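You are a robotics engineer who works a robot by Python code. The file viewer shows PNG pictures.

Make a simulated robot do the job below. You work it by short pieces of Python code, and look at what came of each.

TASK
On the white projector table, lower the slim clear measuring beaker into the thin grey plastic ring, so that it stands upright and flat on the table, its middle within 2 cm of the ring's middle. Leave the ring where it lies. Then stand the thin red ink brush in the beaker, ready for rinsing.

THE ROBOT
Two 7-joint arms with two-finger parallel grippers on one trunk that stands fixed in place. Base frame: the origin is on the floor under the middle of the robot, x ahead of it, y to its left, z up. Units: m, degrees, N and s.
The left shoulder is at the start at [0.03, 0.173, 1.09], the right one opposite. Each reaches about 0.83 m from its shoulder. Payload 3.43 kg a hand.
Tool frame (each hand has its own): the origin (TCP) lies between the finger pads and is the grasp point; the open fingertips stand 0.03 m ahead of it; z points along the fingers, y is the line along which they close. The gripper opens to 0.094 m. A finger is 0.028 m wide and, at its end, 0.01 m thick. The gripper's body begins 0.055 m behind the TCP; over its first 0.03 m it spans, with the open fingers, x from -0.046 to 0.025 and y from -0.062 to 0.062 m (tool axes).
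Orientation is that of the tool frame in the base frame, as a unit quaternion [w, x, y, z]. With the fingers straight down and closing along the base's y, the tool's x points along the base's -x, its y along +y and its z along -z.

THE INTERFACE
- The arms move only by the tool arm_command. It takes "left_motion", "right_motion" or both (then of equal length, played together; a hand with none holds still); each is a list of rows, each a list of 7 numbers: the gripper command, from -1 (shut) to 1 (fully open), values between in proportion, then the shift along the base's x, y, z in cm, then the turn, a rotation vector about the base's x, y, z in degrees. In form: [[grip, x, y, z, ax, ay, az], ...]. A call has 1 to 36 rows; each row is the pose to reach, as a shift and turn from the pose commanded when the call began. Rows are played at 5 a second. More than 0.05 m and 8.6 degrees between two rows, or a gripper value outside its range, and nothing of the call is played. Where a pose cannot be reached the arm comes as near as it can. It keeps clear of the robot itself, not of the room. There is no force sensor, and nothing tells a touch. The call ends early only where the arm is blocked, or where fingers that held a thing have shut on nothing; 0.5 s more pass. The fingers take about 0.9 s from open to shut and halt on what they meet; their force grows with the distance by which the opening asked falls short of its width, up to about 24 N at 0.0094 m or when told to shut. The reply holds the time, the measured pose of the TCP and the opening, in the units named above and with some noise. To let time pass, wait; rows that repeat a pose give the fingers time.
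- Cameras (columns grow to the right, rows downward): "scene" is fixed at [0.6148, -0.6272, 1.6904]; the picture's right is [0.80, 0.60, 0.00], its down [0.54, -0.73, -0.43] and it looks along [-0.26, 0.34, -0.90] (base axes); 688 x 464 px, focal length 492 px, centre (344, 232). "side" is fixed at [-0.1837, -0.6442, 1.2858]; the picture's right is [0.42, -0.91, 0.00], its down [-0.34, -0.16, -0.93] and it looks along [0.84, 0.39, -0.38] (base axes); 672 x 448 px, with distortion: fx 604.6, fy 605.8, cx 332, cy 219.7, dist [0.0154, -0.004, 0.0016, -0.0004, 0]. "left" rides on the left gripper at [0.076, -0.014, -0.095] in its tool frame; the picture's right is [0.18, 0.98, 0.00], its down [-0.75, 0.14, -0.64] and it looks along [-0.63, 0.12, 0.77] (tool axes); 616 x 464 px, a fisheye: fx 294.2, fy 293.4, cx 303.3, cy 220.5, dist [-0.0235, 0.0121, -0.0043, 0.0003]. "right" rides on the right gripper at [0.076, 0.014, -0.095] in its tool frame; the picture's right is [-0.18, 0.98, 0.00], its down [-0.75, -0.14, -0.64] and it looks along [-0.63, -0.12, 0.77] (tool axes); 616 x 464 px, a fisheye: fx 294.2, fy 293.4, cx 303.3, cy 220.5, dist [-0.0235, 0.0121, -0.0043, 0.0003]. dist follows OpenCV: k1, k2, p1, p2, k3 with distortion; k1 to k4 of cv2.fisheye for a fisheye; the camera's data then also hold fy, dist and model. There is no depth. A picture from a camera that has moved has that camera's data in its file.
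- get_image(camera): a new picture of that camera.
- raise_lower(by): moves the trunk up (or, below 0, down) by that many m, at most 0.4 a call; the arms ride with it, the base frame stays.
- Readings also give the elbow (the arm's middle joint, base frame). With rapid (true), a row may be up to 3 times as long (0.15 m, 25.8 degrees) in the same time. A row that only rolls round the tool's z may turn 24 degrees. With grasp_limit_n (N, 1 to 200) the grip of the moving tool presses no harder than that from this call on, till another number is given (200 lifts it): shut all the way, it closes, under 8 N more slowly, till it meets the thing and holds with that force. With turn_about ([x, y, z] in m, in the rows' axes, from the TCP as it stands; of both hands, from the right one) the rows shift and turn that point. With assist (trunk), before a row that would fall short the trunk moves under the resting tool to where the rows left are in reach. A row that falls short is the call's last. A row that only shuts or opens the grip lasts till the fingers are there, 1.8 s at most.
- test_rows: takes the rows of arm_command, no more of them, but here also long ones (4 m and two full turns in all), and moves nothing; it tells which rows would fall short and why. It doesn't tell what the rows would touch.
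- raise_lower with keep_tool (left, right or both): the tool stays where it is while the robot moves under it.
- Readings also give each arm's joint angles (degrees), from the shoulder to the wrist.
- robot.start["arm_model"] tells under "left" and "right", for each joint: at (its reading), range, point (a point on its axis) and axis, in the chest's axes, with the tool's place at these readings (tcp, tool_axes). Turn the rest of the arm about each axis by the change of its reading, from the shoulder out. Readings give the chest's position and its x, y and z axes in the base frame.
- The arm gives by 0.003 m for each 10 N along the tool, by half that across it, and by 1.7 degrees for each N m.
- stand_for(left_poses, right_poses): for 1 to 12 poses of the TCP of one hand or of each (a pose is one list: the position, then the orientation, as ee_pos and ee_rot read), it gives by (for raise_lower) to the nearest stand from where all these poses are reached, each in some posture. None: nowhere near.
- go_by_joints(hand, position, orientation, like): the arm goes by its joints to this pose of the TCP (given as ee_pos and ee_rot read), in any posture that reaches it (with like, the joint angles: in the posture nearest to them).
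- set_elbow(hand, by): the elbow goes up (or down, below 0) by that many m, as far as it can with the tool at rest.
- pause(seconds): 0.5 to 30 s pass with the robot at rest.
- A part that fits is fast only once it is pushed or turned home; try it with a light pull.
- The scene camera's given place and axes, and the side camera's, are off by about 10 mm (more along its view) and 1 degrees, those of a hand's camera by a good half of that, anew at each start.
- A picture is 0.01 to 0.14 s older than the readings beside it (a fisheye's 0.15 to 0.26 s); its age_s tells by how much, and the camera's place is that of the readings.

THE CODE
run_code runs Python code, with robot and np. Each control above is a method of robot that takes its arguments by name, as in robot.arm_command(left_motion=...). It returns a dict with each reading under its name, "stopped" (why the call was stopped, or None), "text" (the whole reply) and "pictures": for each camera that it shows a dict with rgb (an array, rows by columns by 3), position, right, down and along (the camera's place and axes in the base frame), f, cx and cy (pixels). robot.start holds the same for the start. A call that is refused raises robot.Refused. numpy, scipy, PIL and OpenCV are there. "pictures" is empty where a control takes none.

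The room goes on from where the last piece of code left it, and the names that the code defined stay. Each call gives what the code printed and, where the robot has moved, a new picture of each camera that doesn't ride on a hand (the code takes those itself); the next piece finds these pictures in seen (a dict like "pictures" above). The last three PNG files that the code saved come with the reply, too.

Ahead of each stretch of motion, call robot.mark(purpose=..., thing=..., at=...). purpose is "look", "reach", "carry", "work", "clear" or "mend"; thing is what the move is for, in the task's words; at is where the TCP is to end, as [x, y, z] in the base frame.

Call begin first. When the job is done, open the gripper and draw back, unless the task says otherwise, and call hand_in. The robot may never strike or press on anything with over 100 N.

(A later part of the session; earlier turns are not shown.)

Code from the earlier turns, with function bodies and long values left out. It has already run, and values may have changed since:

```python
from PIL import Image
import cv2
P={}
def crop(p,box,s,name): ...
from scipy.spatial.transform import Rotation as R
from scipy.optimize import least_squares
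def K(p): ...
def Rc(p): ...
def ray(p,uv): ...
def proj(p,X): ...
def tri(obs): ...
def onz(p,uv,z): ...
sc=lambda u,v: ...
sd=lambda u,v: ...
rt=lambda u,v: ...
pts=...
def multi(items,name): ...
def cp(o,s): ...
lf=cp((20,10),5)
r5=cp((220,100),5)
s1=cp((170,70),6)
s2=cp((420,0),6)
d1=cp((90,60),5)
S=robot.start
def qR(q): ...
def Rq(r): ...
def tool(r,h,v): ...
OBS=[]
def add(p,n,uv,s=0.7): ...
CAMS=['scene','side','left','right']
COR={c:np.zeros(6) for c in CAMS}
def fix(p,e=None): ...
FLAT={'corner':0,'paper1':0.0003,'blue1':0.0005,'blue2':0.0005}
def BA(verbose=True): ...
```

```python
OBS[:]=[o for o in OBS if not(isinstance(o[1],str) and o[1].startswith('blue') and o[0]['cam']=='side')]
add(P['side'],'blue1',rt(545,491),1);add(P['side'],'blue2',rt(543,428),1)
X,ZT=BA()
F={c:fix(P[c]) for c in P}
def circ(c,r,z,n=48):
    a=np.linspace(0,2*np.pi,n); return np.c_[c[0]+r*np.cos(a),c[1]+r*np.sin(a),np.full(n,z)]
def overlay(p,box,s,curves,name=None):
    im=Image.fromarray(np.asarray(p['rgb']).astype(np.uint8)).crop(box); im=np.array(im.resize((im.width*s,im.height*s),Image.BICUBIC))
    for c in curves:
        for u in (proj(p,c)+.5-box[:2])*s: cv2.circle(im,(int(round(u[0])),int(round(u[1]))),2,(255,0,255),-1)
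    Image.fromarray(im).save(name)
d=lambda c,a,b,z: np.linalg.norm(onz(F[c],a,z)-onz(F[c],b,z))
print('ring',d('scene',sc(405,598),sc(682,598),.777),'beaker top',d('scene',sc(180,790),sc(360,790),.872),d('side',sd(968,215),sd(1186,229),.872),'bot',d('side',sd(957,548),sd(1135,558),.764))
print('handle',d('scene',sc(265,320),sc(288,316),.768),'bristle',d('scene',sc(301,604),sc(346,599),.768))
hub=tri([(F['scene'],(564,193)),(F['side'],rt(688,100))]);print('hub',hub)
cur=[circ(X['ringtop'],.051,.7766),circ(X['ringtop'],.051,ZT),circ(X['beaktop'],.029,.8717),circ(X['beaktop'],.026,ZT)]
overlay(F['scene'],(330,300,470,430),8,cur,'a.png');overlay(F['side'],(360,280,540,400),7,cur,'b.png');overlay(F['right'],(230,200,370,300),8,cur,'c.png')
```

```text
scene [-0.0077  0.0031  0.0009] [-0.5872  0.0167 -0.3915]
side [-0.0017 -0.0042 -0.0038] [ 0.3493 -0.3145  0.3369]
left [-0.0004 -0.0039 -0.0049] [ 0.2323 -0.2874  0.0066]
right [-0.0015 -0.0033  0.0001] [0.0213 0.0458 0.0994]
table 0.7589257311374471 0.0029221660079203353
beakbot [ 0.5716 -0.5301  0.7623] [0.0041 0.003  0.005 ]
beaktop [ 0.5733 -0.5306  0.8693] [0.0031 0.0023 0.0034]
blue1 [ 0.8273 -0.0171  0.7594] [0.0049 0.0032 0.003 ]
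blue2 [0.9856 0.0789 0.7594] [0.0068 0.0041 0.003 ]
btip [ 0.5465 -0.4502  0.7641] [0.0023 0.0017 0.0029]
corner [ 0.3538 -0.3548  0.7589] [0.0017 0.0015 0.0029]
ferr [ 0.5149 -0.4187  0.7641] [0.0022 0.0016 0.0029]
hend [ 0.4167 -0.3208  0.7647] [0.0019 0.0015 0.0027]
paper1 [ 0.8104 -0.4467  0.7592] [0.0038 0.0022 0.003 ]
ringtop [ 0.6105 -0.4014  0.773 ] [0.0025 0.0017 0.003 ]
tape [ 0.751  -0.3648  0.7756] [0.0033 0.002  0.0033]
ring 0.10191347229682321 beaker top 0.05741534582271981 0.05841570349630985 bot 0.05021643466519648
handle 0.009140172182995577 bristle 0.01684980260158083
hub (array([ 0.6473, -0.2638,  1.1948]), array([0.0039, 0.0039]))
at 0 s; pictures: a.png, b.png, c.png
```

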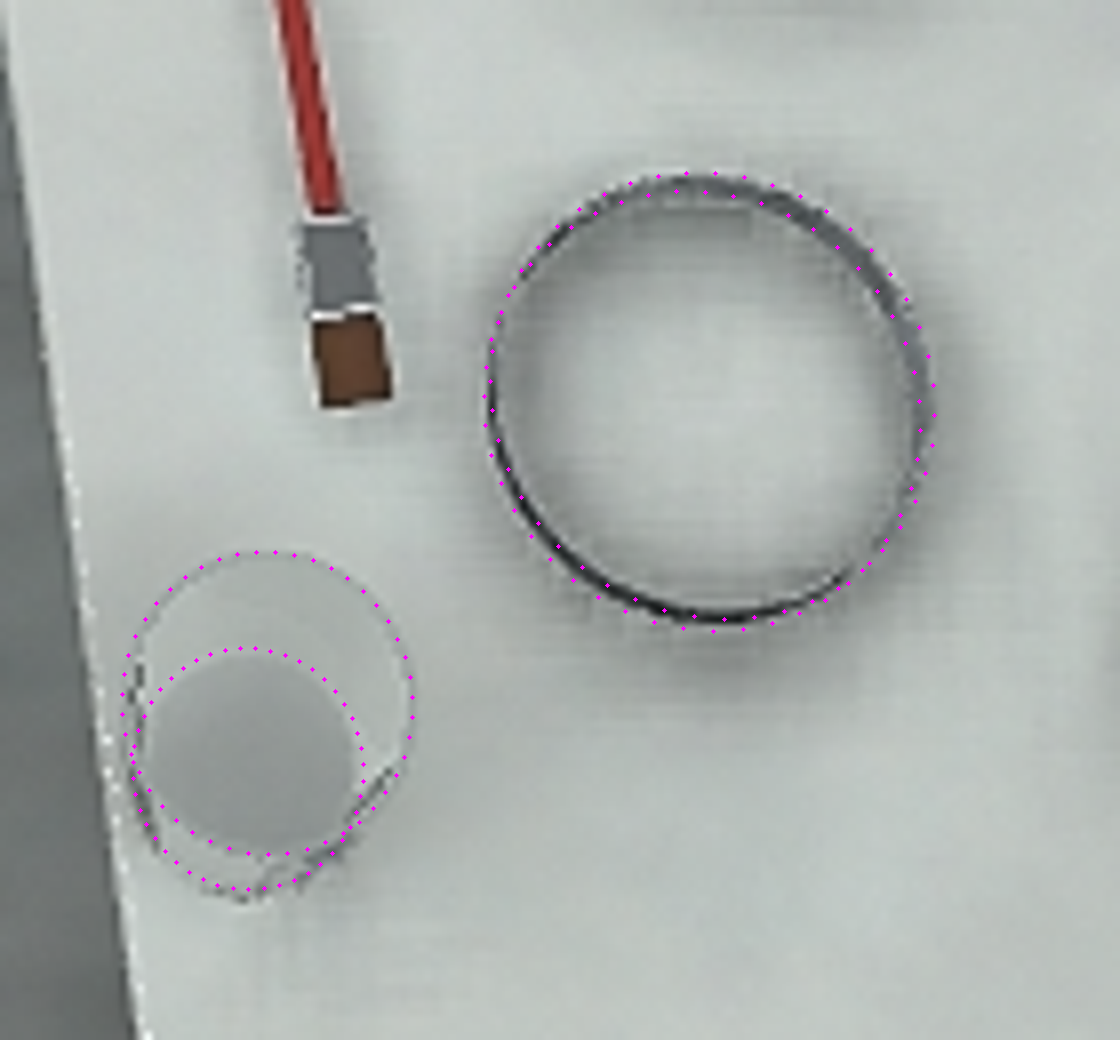

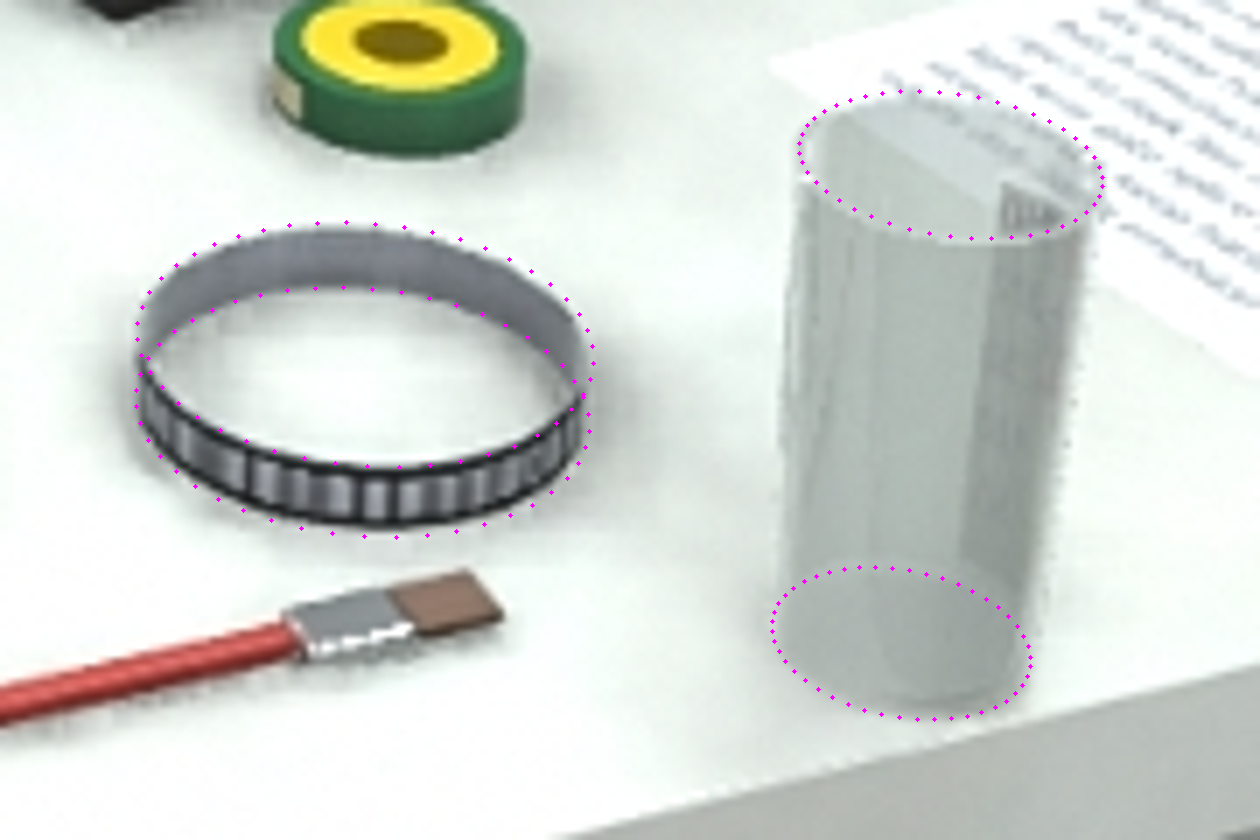

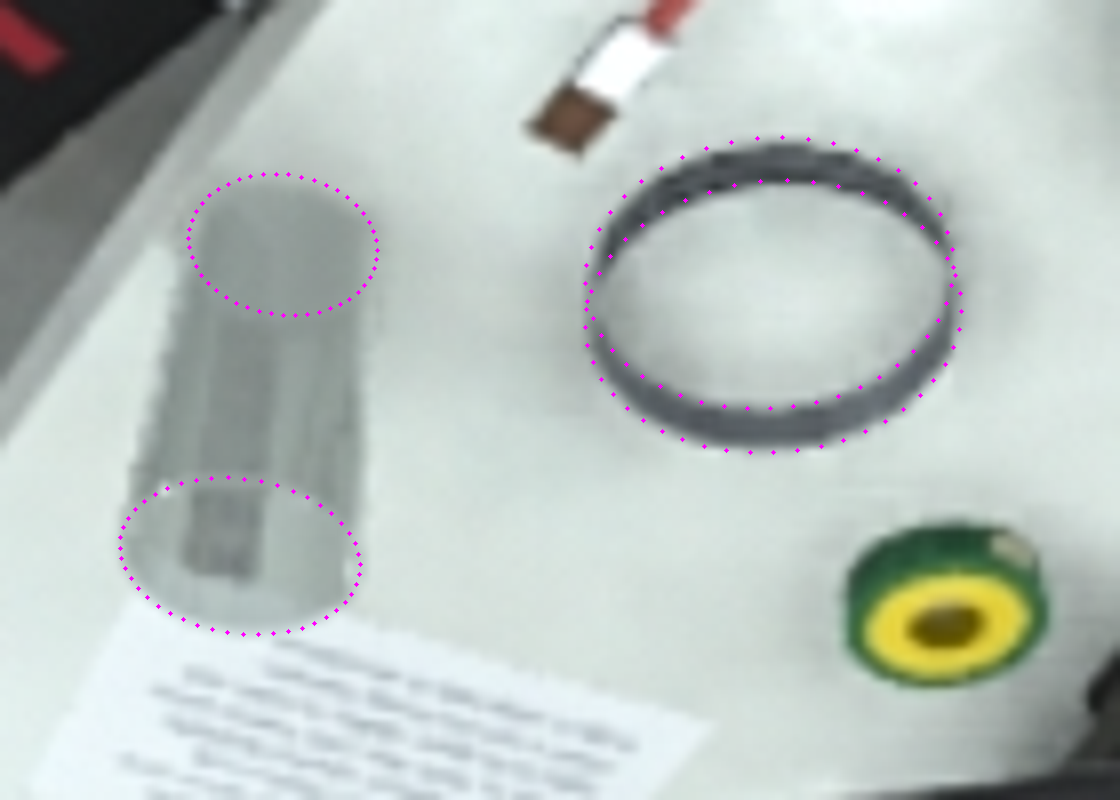

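```python
sp=[(497,150),(503,105),(520,78),(545,65),(575,68),(610,89),(645,128),(670,180),(677,225),(668,272),(645,300),(615,310),(580,300),(545,272),(515,225),(502,188)]
dp=[rt(*u) for u in [(480,210),(520,265),(570,302),(620,319),(720,292),(765,235),(792,160),(797,100),(790,45),(772,0)]]
def reelpts(x,n=720):
    a=np.linspace(0,2*np.pi,n);u=np.array([np.cos(x[3]),np.sin(x[3]),0]);return x[:3]+x[4]*(np.outer(np.cos(a),u)+np.outer(np.sin(a),[0,0,1]))
def fr(x):
    n=np.array([-np.sin(x[3]),np.cos(x[3]),0]);r=[]
    for c,L in(('scene',sp),('side',dp)):
        for uv in L:
            o,dd=ray(F[c],uv);Q=o+dd*((x[:3]-o)@n)/(dd@n);r.append(np.linalg.norm(Q-x[:3])-x[4])
    return r+list(x[:3]-hub[0])
o=least_squares(fr,np.r_[hub[0],-.4,.16]);RE=o.x;print(RE,np.degrees(RE[3]),np.abs(o.fun).max());print(reelpts(RE,9))
def ori(h,p,flip=False):
    h,p=np.radians([h,p]);z=np.array([np.cos(h)*np.cos(p),np.sin(h)*np.cos(p),-np.sin(p)]);y=np.array([-np.sin(h),np.cos(h),0])
    if flip:y=-y
    return R.from_matrix(np.c_[np.cross(y,z),y,z])
def rows_of(poses,cur):
    p0,r0=cur
    return [[float(g),*map(float,(np.array(p)-p0)*100),*map(float,(r*r0.inv()).as_rotvec(degrees=True))] for g,p,r in poses]
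CUR=(np.array(S['right_ee_pos']),qR(S['right_ee_rot']))
Rb=ori(-25,60); B=np.array([.573,-.5305,.852]); Rg=ori(-15,60); G=np.array([.6105,-.4014,.852])
up=lambda z:np.array([0,0,z])
zt=Rb.apply([0,0,1])
seq=[(1,B-.10*zt,Rb),(1,B,Rb),(1,B+up(.05),Rb),(1,G+up(.05),Rg),(1,G,Rg),(1,G-.11*Rg.apply([0,0,1]),Rg),(1,[.44,-.344,.86],ori(-45,90)),(1,[.44,-.344,.792],ori(-45,90)),(1,[.44,-.344,.95],ori(-45,90)),(1,[.52,-.39,1.05],ori(30,16,True)),(1,[.62,-.39,1.04],ori(30,16,True)),(1,[.61,-.40,.92],ori(30,16,True))]
for n in (2,5,8,12):
    t=robot.test_rows(right_motion=rows_of(seq[:n],CUR));print({k:v for k,v in t.items() if k!='pictures'})
```

```text
[ 0.6477 -0.2392  1.1747 -0.5342  0.1476] -30.60821116846218 0.024642305215187593
[[ 0.7748 -0.3144  1.1747]
 [ 0.7376 -0.2923  1.2791]
 [ 0.6477 -0.2392  1.3223]
 [ 0.5579 -0.1861  1.2791]
 [ 0.5207 -0.164   1.1747]
 [ 0.5579 -0.1861  1.0703]
 [ 0.6477 -0.2392  1.0271]
 [ 0.7376 -0.2923  1.0703]
 [ 0.7748 -0.3144  1.1747]]
{'stopped': None, 'text': 'every row is in reach', 'every row is in reach': ''}
{'stopped': None, 'text': 'every row is in reach', 'every row is in reach': ''}
{'stopped': None, 'text': 'every row is in reach', 'every row is in reach': ''}
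{'stopped': None, 'text': 'every row is in reach', 'every row is in reach': ''}
at 0 s; pictures: scene, side
```

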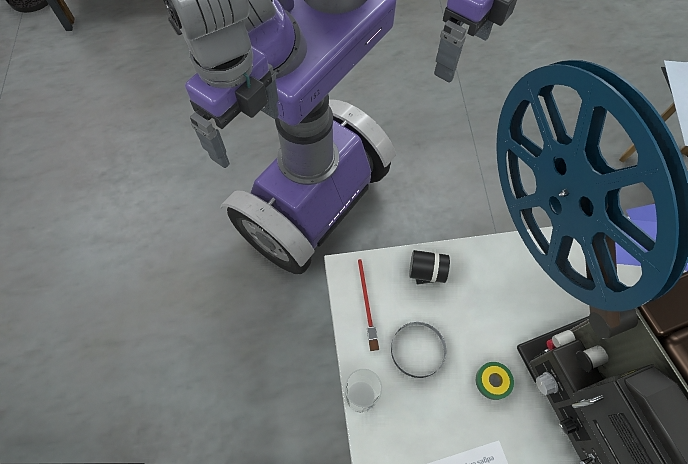

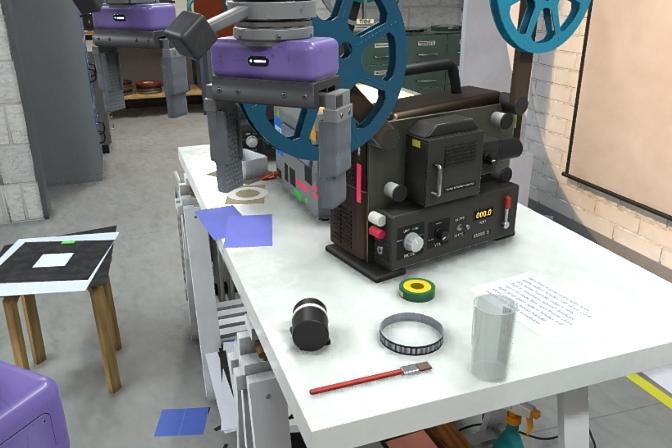

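```python
from scipy.interpolate import BSpline
def path(ctrl,r1,g,cur=None,v=.035,w=7.0,rspan=(0,1),nmin=3):
    p0,r0=cur or CUR
    C=np.array([p0]+[np.array(c,float) for c in ctrl]);k=min(2,len(C)-1)
    t=np.r_[[0]*k,np.linspace(0,1,len(C)-k+1),[1]*k];u=np.linspace(0,1,600);Q=BSpline(t,C,k)(u)
    s=np.r_[0,np.cumsum(np.linalg.norm(np.diff(Q,axis=0),axis=1))];f=s/s[-1]
    rv=(r1*r0.inv()).as_rotvec();a=np.clip((f-rspan[0])/(rspan[1]-rspan[0]),0,1)
    if rspan!=(0,1):a=.5*a+.5*a*a*(3-2*a)
    cost=np.r_[0,np.cumsum(np.maximum(np.diff(s)/v,np.diff(a)*np.degrees(np.linalg.norm(rv))/w))]
    n=nmin
    while True:
        sp=np.minimum(1,np.minimum(np.arange(1,n+1),np.arange(n,0,-1))/3.)
        if sp.sum()>=cost[-1]:break
        n+=1
    cs=np.cumsum(sp)/sp.sum()*cost[-1];out=[]
    for c in cs:
        fi=np.interp(c,cost,f)
        out.append((g(fi) if callable(g) else g,np.array([np.interp(c,cost,Q[:,i]) for i in range(3)]),R.from_rotvec(rv*np.interp(c,cost,a))*r0))
    return out
def go(poses,**kw):
    global CUR,LAST
    LAST=robot.arm_command(right_motion=rows_of(poses,CUR),**kw)
    CUR=(poses[-1][1],poses[-1][2])
    print(len(poses),'rows; stopped',LAST['stopped'],'aim',CUR[0],{k:LAST[k] for k in LAST if k.startswith('right') or k in('clock','chest position')})
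    print('rot err',(qR(LAST['right_ee_rot'])*CUR[1].inv()).as_rotvec(degrees=True))
    if LAST['stopped']:print(LAST['text'])
    return LAST
def pic(c):
    p=robot.get_image(camera=c)['pictures'][c];p['cam']=c;return p
pre=B-.085*zt
ps=path([B-.19*zt,pre],Rb,1,v=.04,rspan=(0,.9))
print(robot.test_rows(right_motion=rows_of(ps,CUR))['text'])
robot.mark(purpose='reach',thing='slim clear measuring beaker',at=B.tolist())
go(ps)
P1={c:pic(c) for c in('right','scene','side')}
cur=[circ(X['ringtop'],.05,.773),circ(X['beaktop'],.029,.8693),circ(X['beaktop'],.025,ZT)]
overlay(fix(P1['right']),(160,100,460,330),4,cur,'a.png');crop(P1['right'],(0,0,616,464),2,'b.png')
```

```text
every row is in reach
12 rows; stopped None aim [ 0.5345 -0.5125  0.9256] {'clock': 2.8, 'right_ee_pos': [0.5332, -0.5132, 0.925], 'right_ee_rot': [0.254, 0.21, 0.942, -0.057], 'right_gripper_width': 0.0938, 'right_joint angles': [29.2, 36.8, -6.7, 84.7, -18.3, 18.3, 2.3], 'right_elbow': [0.2244, -0.3596, 1.2745], "right joints allow a turn about the tool's z of": [230.0, -210.0], 'chest position': [0.0008, -0.0001, 1.0898]}
rot err [-0.1171 -0.1546 -0.1458]
at 3 s; pictures: scene, side, a.png, b.png
```

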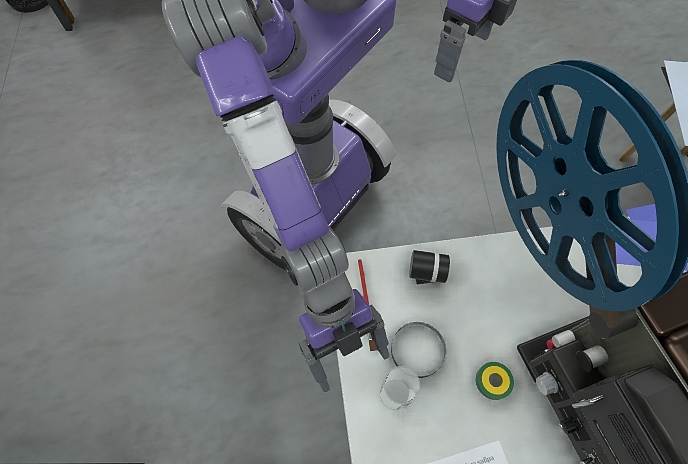

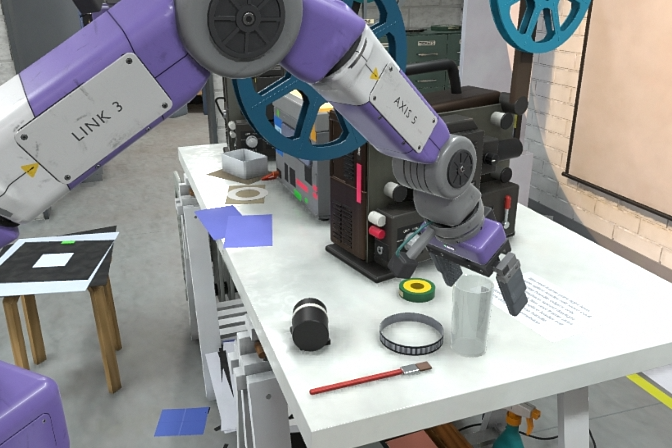

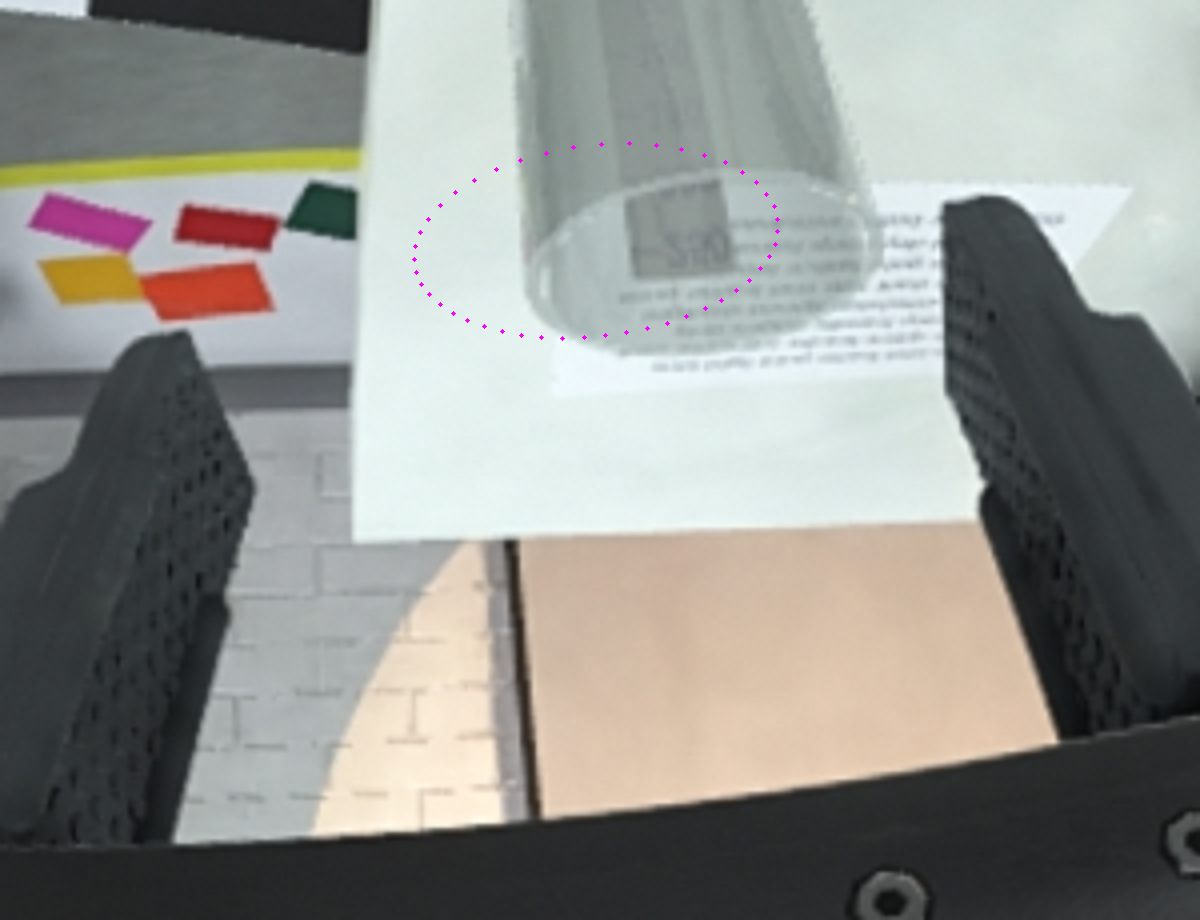

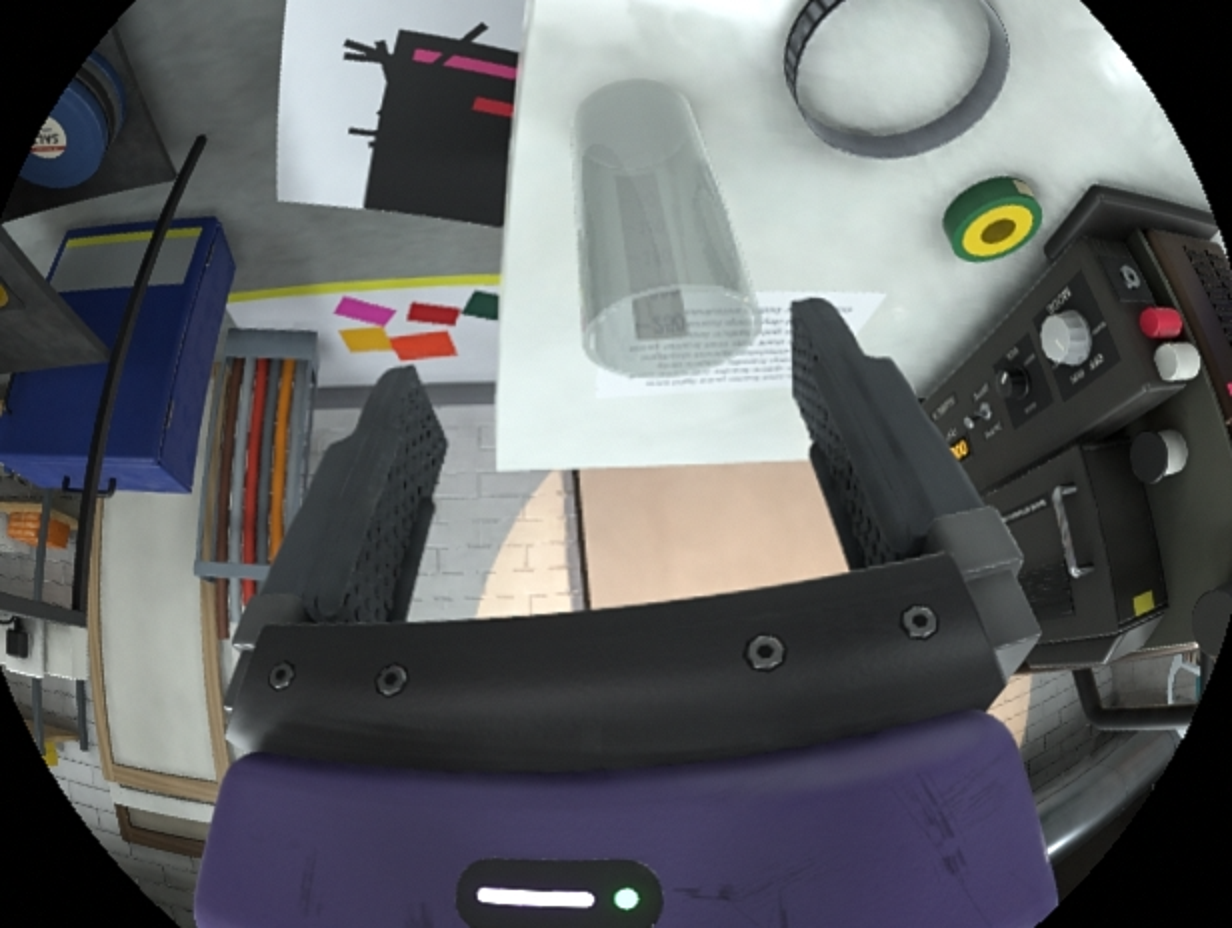

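```python
P2={c:pic(c) for c in('right','scene','side')}
multi([(p,(330,300,470,430),3) for p in (P['scene'],P1['scene'],seen['scene'],P2['scene'])],'a.png')
multi([(p,(400,240,540,400),3) for p in (P['side'],P1['side'],seen['side'],P2['side'])],'b.png')
crop(P2['right'],(0,0,616,464),2,'c.png')
```

```text
at 3 s; pictures: a.png, b.png, c.png
```

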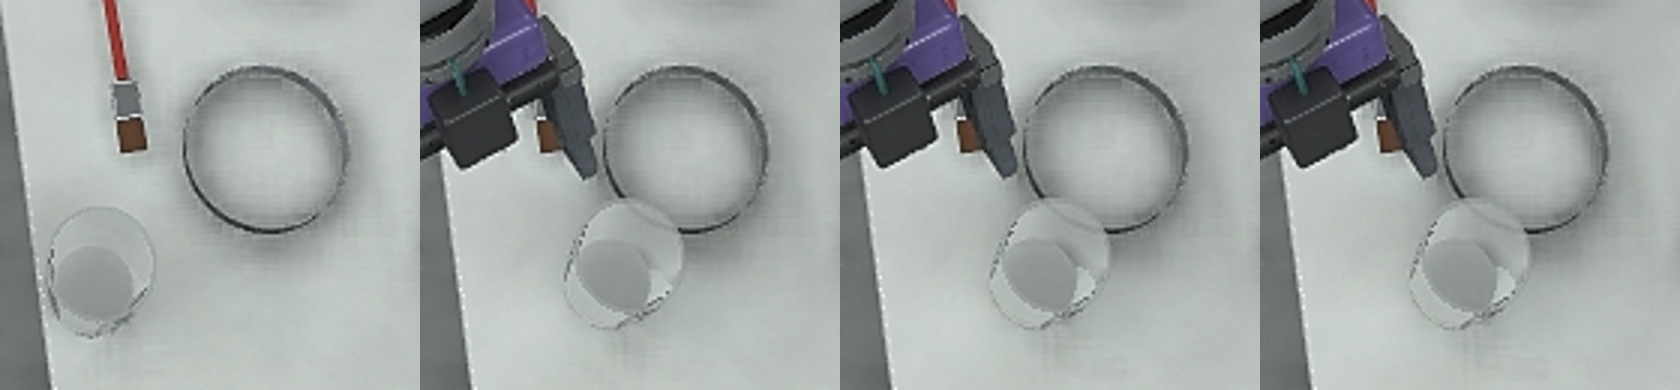

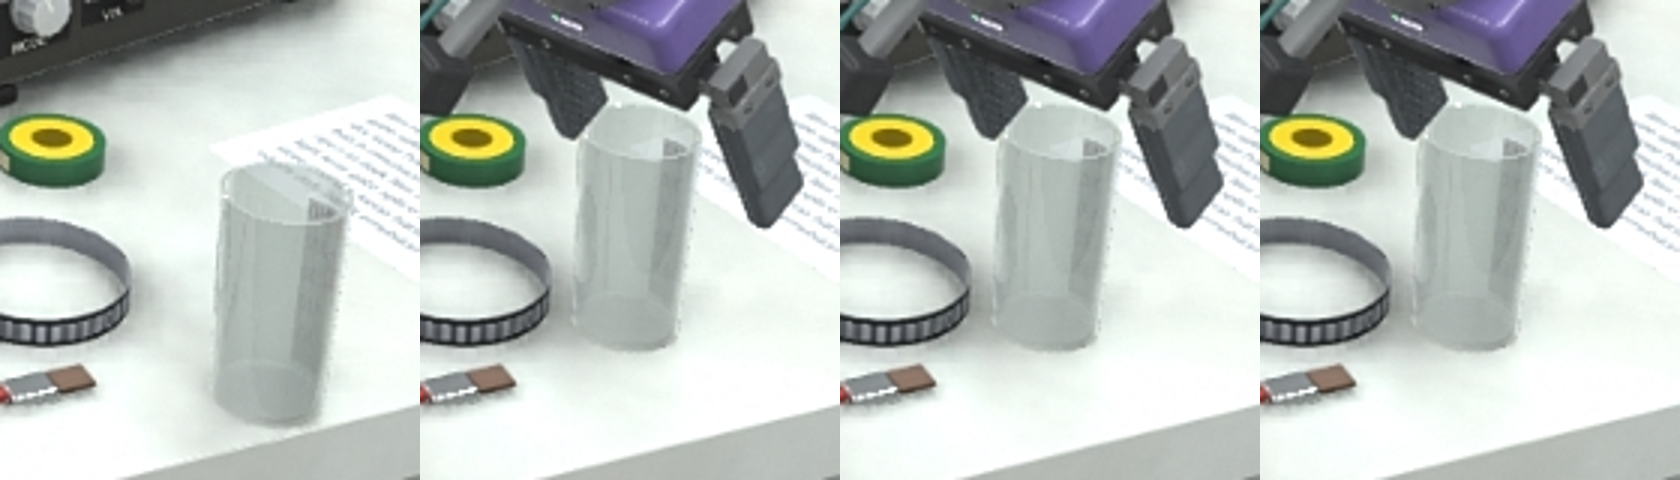

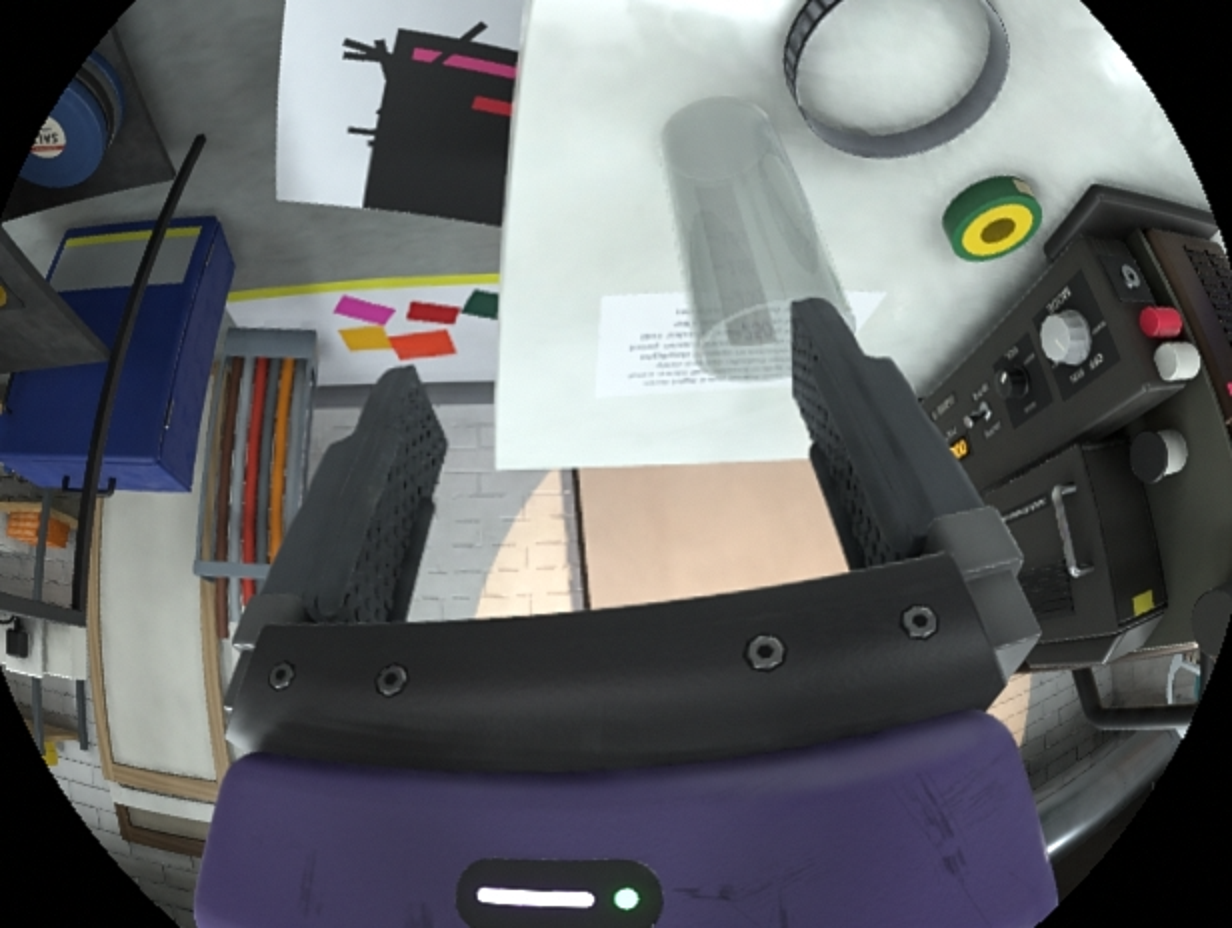

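```python
add(P2['right'],'tape',rt(998,231),.8);add(P2['right'],'paper1',rt(887,293),.8)
add(P2['right'],'corner2',rt(497,470),.8);add(P['left'],'corner2',lf(57,1028),1);FLAT['corner2']=0
add(P2['right'],'paper2',rt(602,295),.8);add(P['left'],'paper2',lf(270,805),1);FLAT['paper2']=0.0003
add(P2['scene'],'b2',cp((330,300),3)(1476-1260,253),1);add(P2['side'],'b2',cp((400,240),3)(1481-1260,132),1);add(P2['right'],'b2',rt(778,339),3)
add(P2['side'],'b2b',cp((400,240),3)(1467-1260,322),1);add(P2['right'],'b2b',rt(716,139),1.5)
X,ZT=BA();F={c:fix(P[c]) for c in P}
b2=X['b2']
cur=[circ(X['ringtop'],.05,X['ringtop'][2]),circ(X['ringtop'],.05,ZT),circ(b2,.0285,b2[2]),circ(b2,.025,ZT)]
overlay(fix(P2['right']),(280,0,540,220),5,cur,'a.png');overlay(fix(P2['side']),(360,230,540,380),7,cur,'b.png');overlay(fix(P2['scene']),(290,290,460,420),7,cur,'c.png')
```

```text
scene [-0.0071  0.0037  0.001 ] [-0.5381 -0.0391 -0.3891]
side [-0.0016 -0.0038 -0.0034] [ 0.394  -0.3175  0.309 ]
left [-0.0004 -0.0038 -0.0054] [ 0.25   -0.3071 -0.0378]
right [-0.001  -0.0034 -0.0001] [-0.0127 -0.0155 -0.0217]
table 0.7600421839405105 0.0021103056079482454
b2 [ 0.6192 -0.4896  0.8702] [0.0024 0.0015 0.0021]
b2b [ 0.6134 -0.4916  0.7653] [0.0044 0.0016 0.0041]
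beakbot [ 0.5712 -0.5301  0.7632] [0.004  0.0027 0.0046]
beaktop [ 0.5731 -0.5305  0.87  ] [0.0029 0.002  0.003 ]
blue1 [ 0.8263 -0.0177  0.7605] [0.0046 0.0028 0.0022]
blue2 [0.9844 0.0783 0.7606] [0.0063 0.0037 0.0022]
btip [ 0.5461 -0.4503  0.765 ] [0.0021 0.0014 0.0022]
corner [ 0.3535 -0.3552  0.76  ] [0.0016 0.0012 0.0021]
corner2 [ 0.8862 -0.8865  0.7601] [0.0059 0.0059 0.0022]
ferr [ 0.5146 -0.4188  0.765 ] [0.002  0.0013 0.0022]
hend [ 0.4164 -0.3212  0.7655] [0.0018 0.0012 0.0022]
paper1 [ 0.8098 -0.4466  0.7604] [0.0034 0.0015 0.0021]
paper2 [ 0.6905 -0.6061  0.7603] [0.0032 0.0023 0.0022]
ringtop [ 0.61   -0.4016  0.7739] [0.0023 0.0014 0.0023]
tape [ 0.7503 -0.3651  0.777 ] [0.003  0.0015 0.0023]
at 3 s; pictures: a.png, b.png, c.png
```

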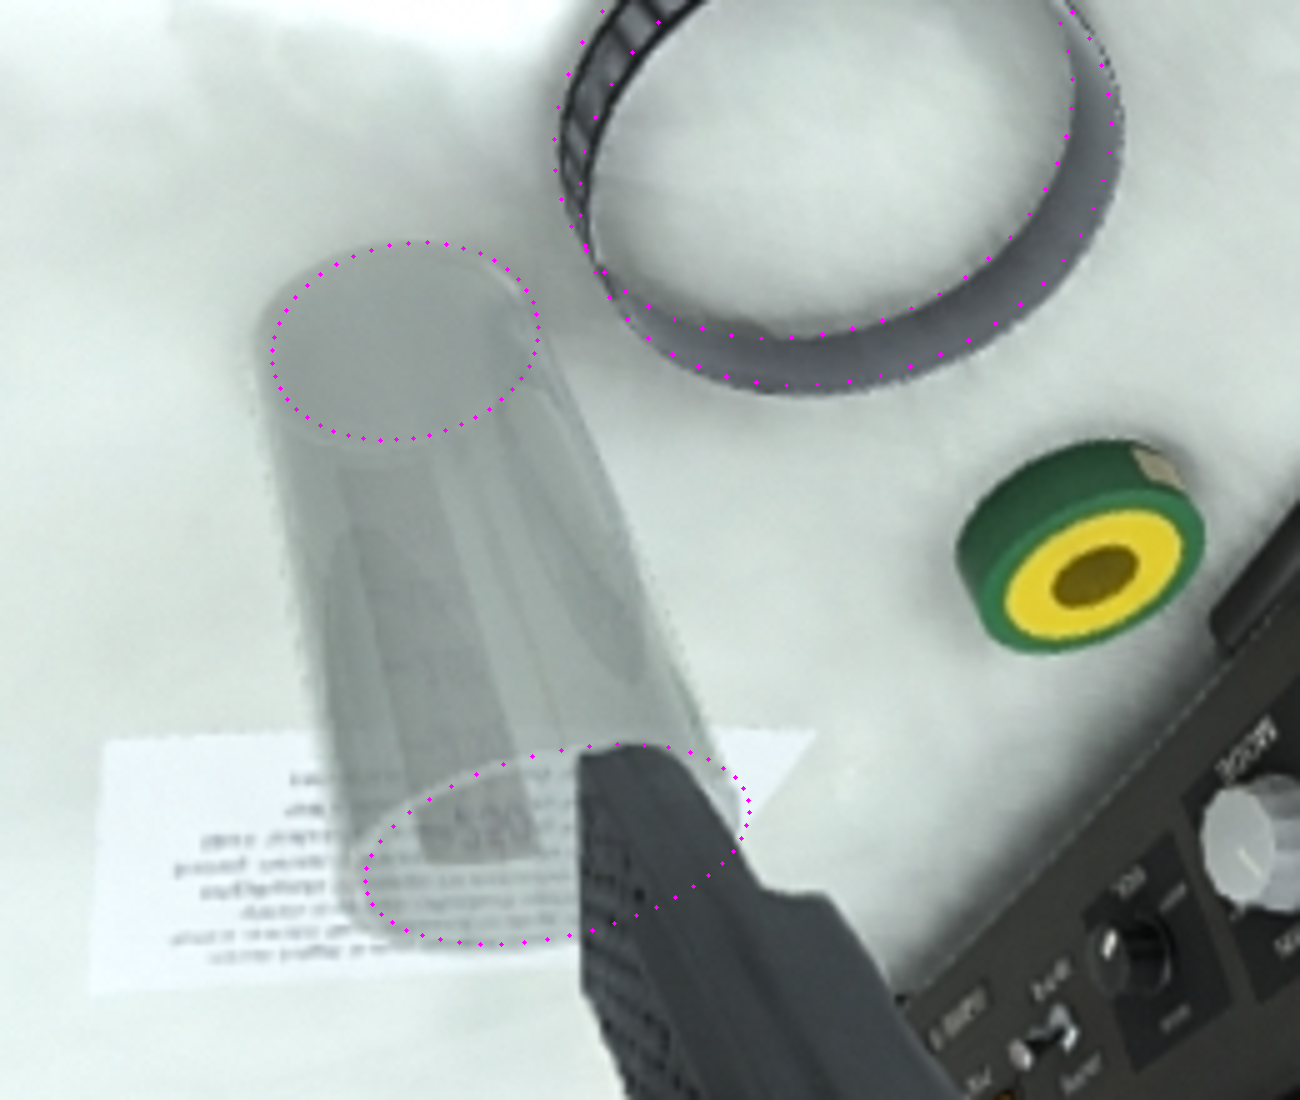

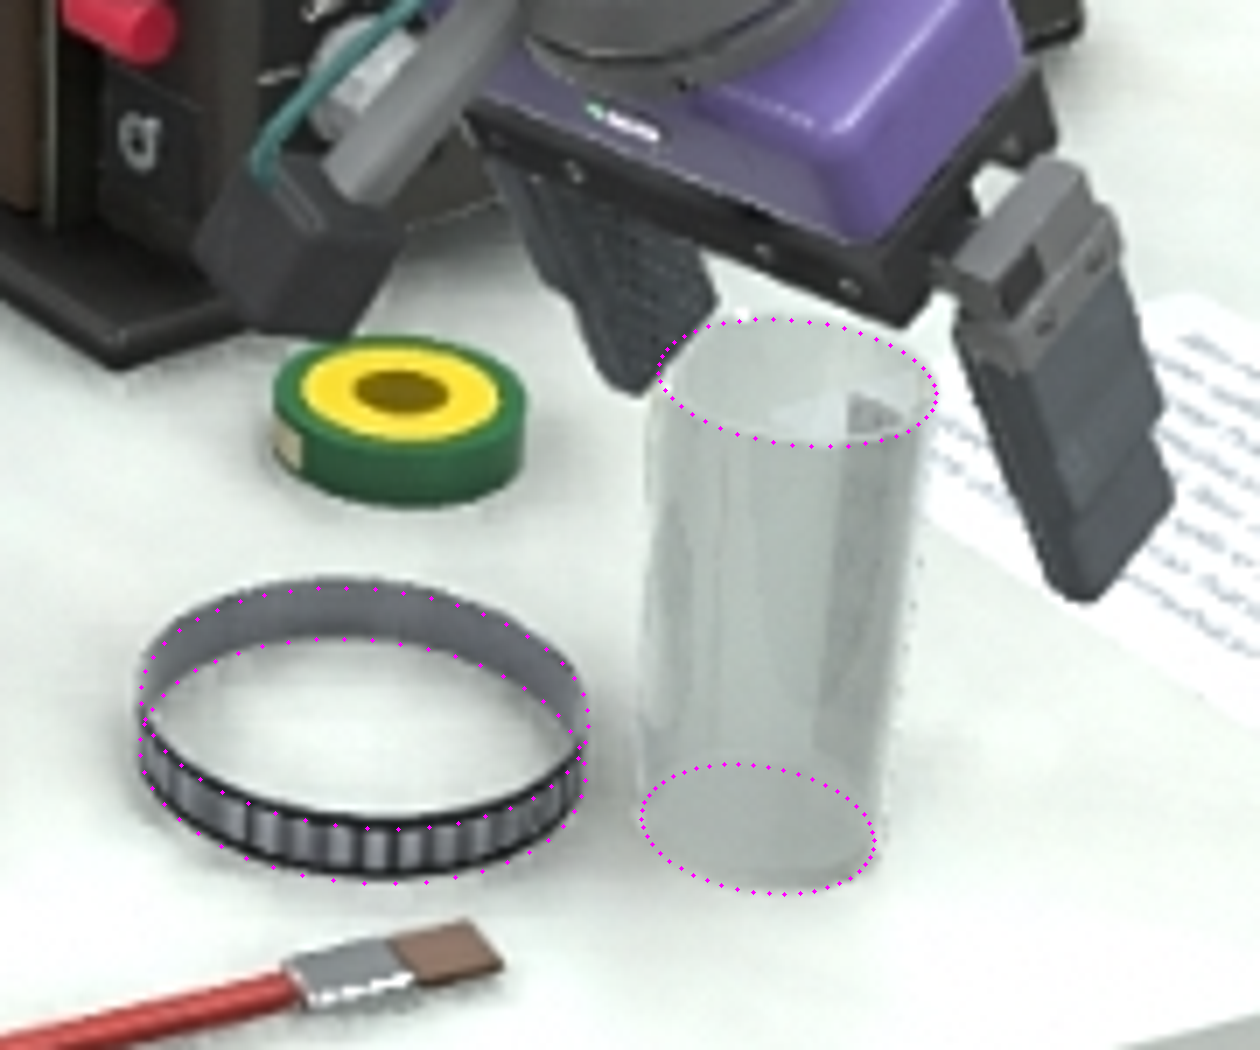

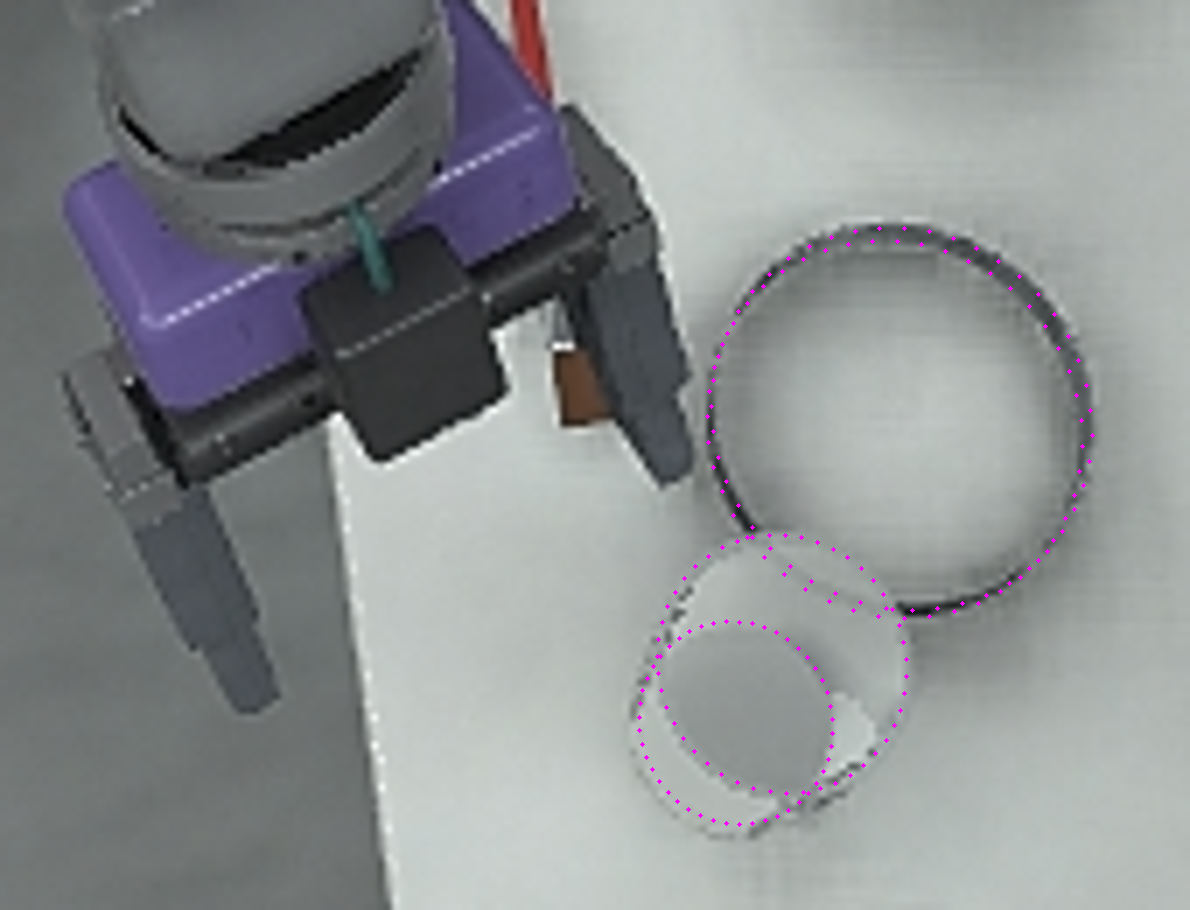

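```python
B=np.array([.6185,-.4905,.850])
def fingerpts(w=.094):
    g=np.array(np.meshgrid(np.linspace(-.014,.014,5),[w/2,w/2+.005,w/2+.01,-w/2,-w/2-.005,-w/2-.01],np.linspace(-.055,.03,12))).reshape(3,-1).T
    b=np.array(np.meshgrid(np.linspace(-.046,.025,8),np.linspace(-.062,.062,13),[-.055])).reshape(3,-1).T
    return np.r_[g,b]
def clear(ps,c,r=.029,top=.871):
    out=[]
    for g,p,rr in ps:
        Q=p+rr.apply(fingerpts((g+1)/2*.094));dr=np.hypot(*(Q[:,:2]-c[:2]).T)-r;dz=Q[:,2]-top
        out.append(np.hypot(np.maximum(dr,0),np.maximum(dz,0)).min())
    return np.array(out)
ps=path([B-.088*zt,B-.055*zt,B],Rb,1,v=.022)
print(clear(ps,B));t=robot.test_rows(right_motion=rows_of(ps,CUR))['text'];print(t)
assert clear(ps,B).min()>.012 and t.startswith('every')
robot.mark(purpose='reach',thing='slim clear measuring beaker',at=B.tolist())
go(ps)
P3={c:pic(c) for c in('right','scene','side')}
cur=[circ(B,.0285,.87),circ(B,.025,ZT)]
overlay(fix(P3['right']),(0,0,616,464),2,cur,'a.png');overlay(fix(P3['side']),(360,230,540,380),6,cur,'b.png');overlay(fix(P3['scene']),(310,300,480,430),6,cur,'c.png')
```

```text
[0.0351 0.0326 0.0311 0.0301 0.0206 0.018  0.018  0.018  0.018 ]
every row is in reach
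9 rows; stopped None aim [ 0.6185 -0.4905  0.85  ] {'clock': 5.3, 'right_ee_pos': [0.6158, -0.4903, 0.8484], 'right_ee_rot': [0.254, 0.21, 0.942, -0.057], 'right_gripper_width': 0.0938, 'right_joint angles': [25.2, 57.2, -8.5, 62.1, -17.5, 21.7, 6.9], 'right_elbow': [0.2867, -0.3454, 1.1817], "right joints allow a turn about the tool's z of": [210.0, -200.0], 'chest position': [0.0007, -0.0, 1.0898]}
rot err [-0.1171 -0.1546 -0.1458]
at 5 s; pictures: scene, side, a.png, b.png, c.png
```

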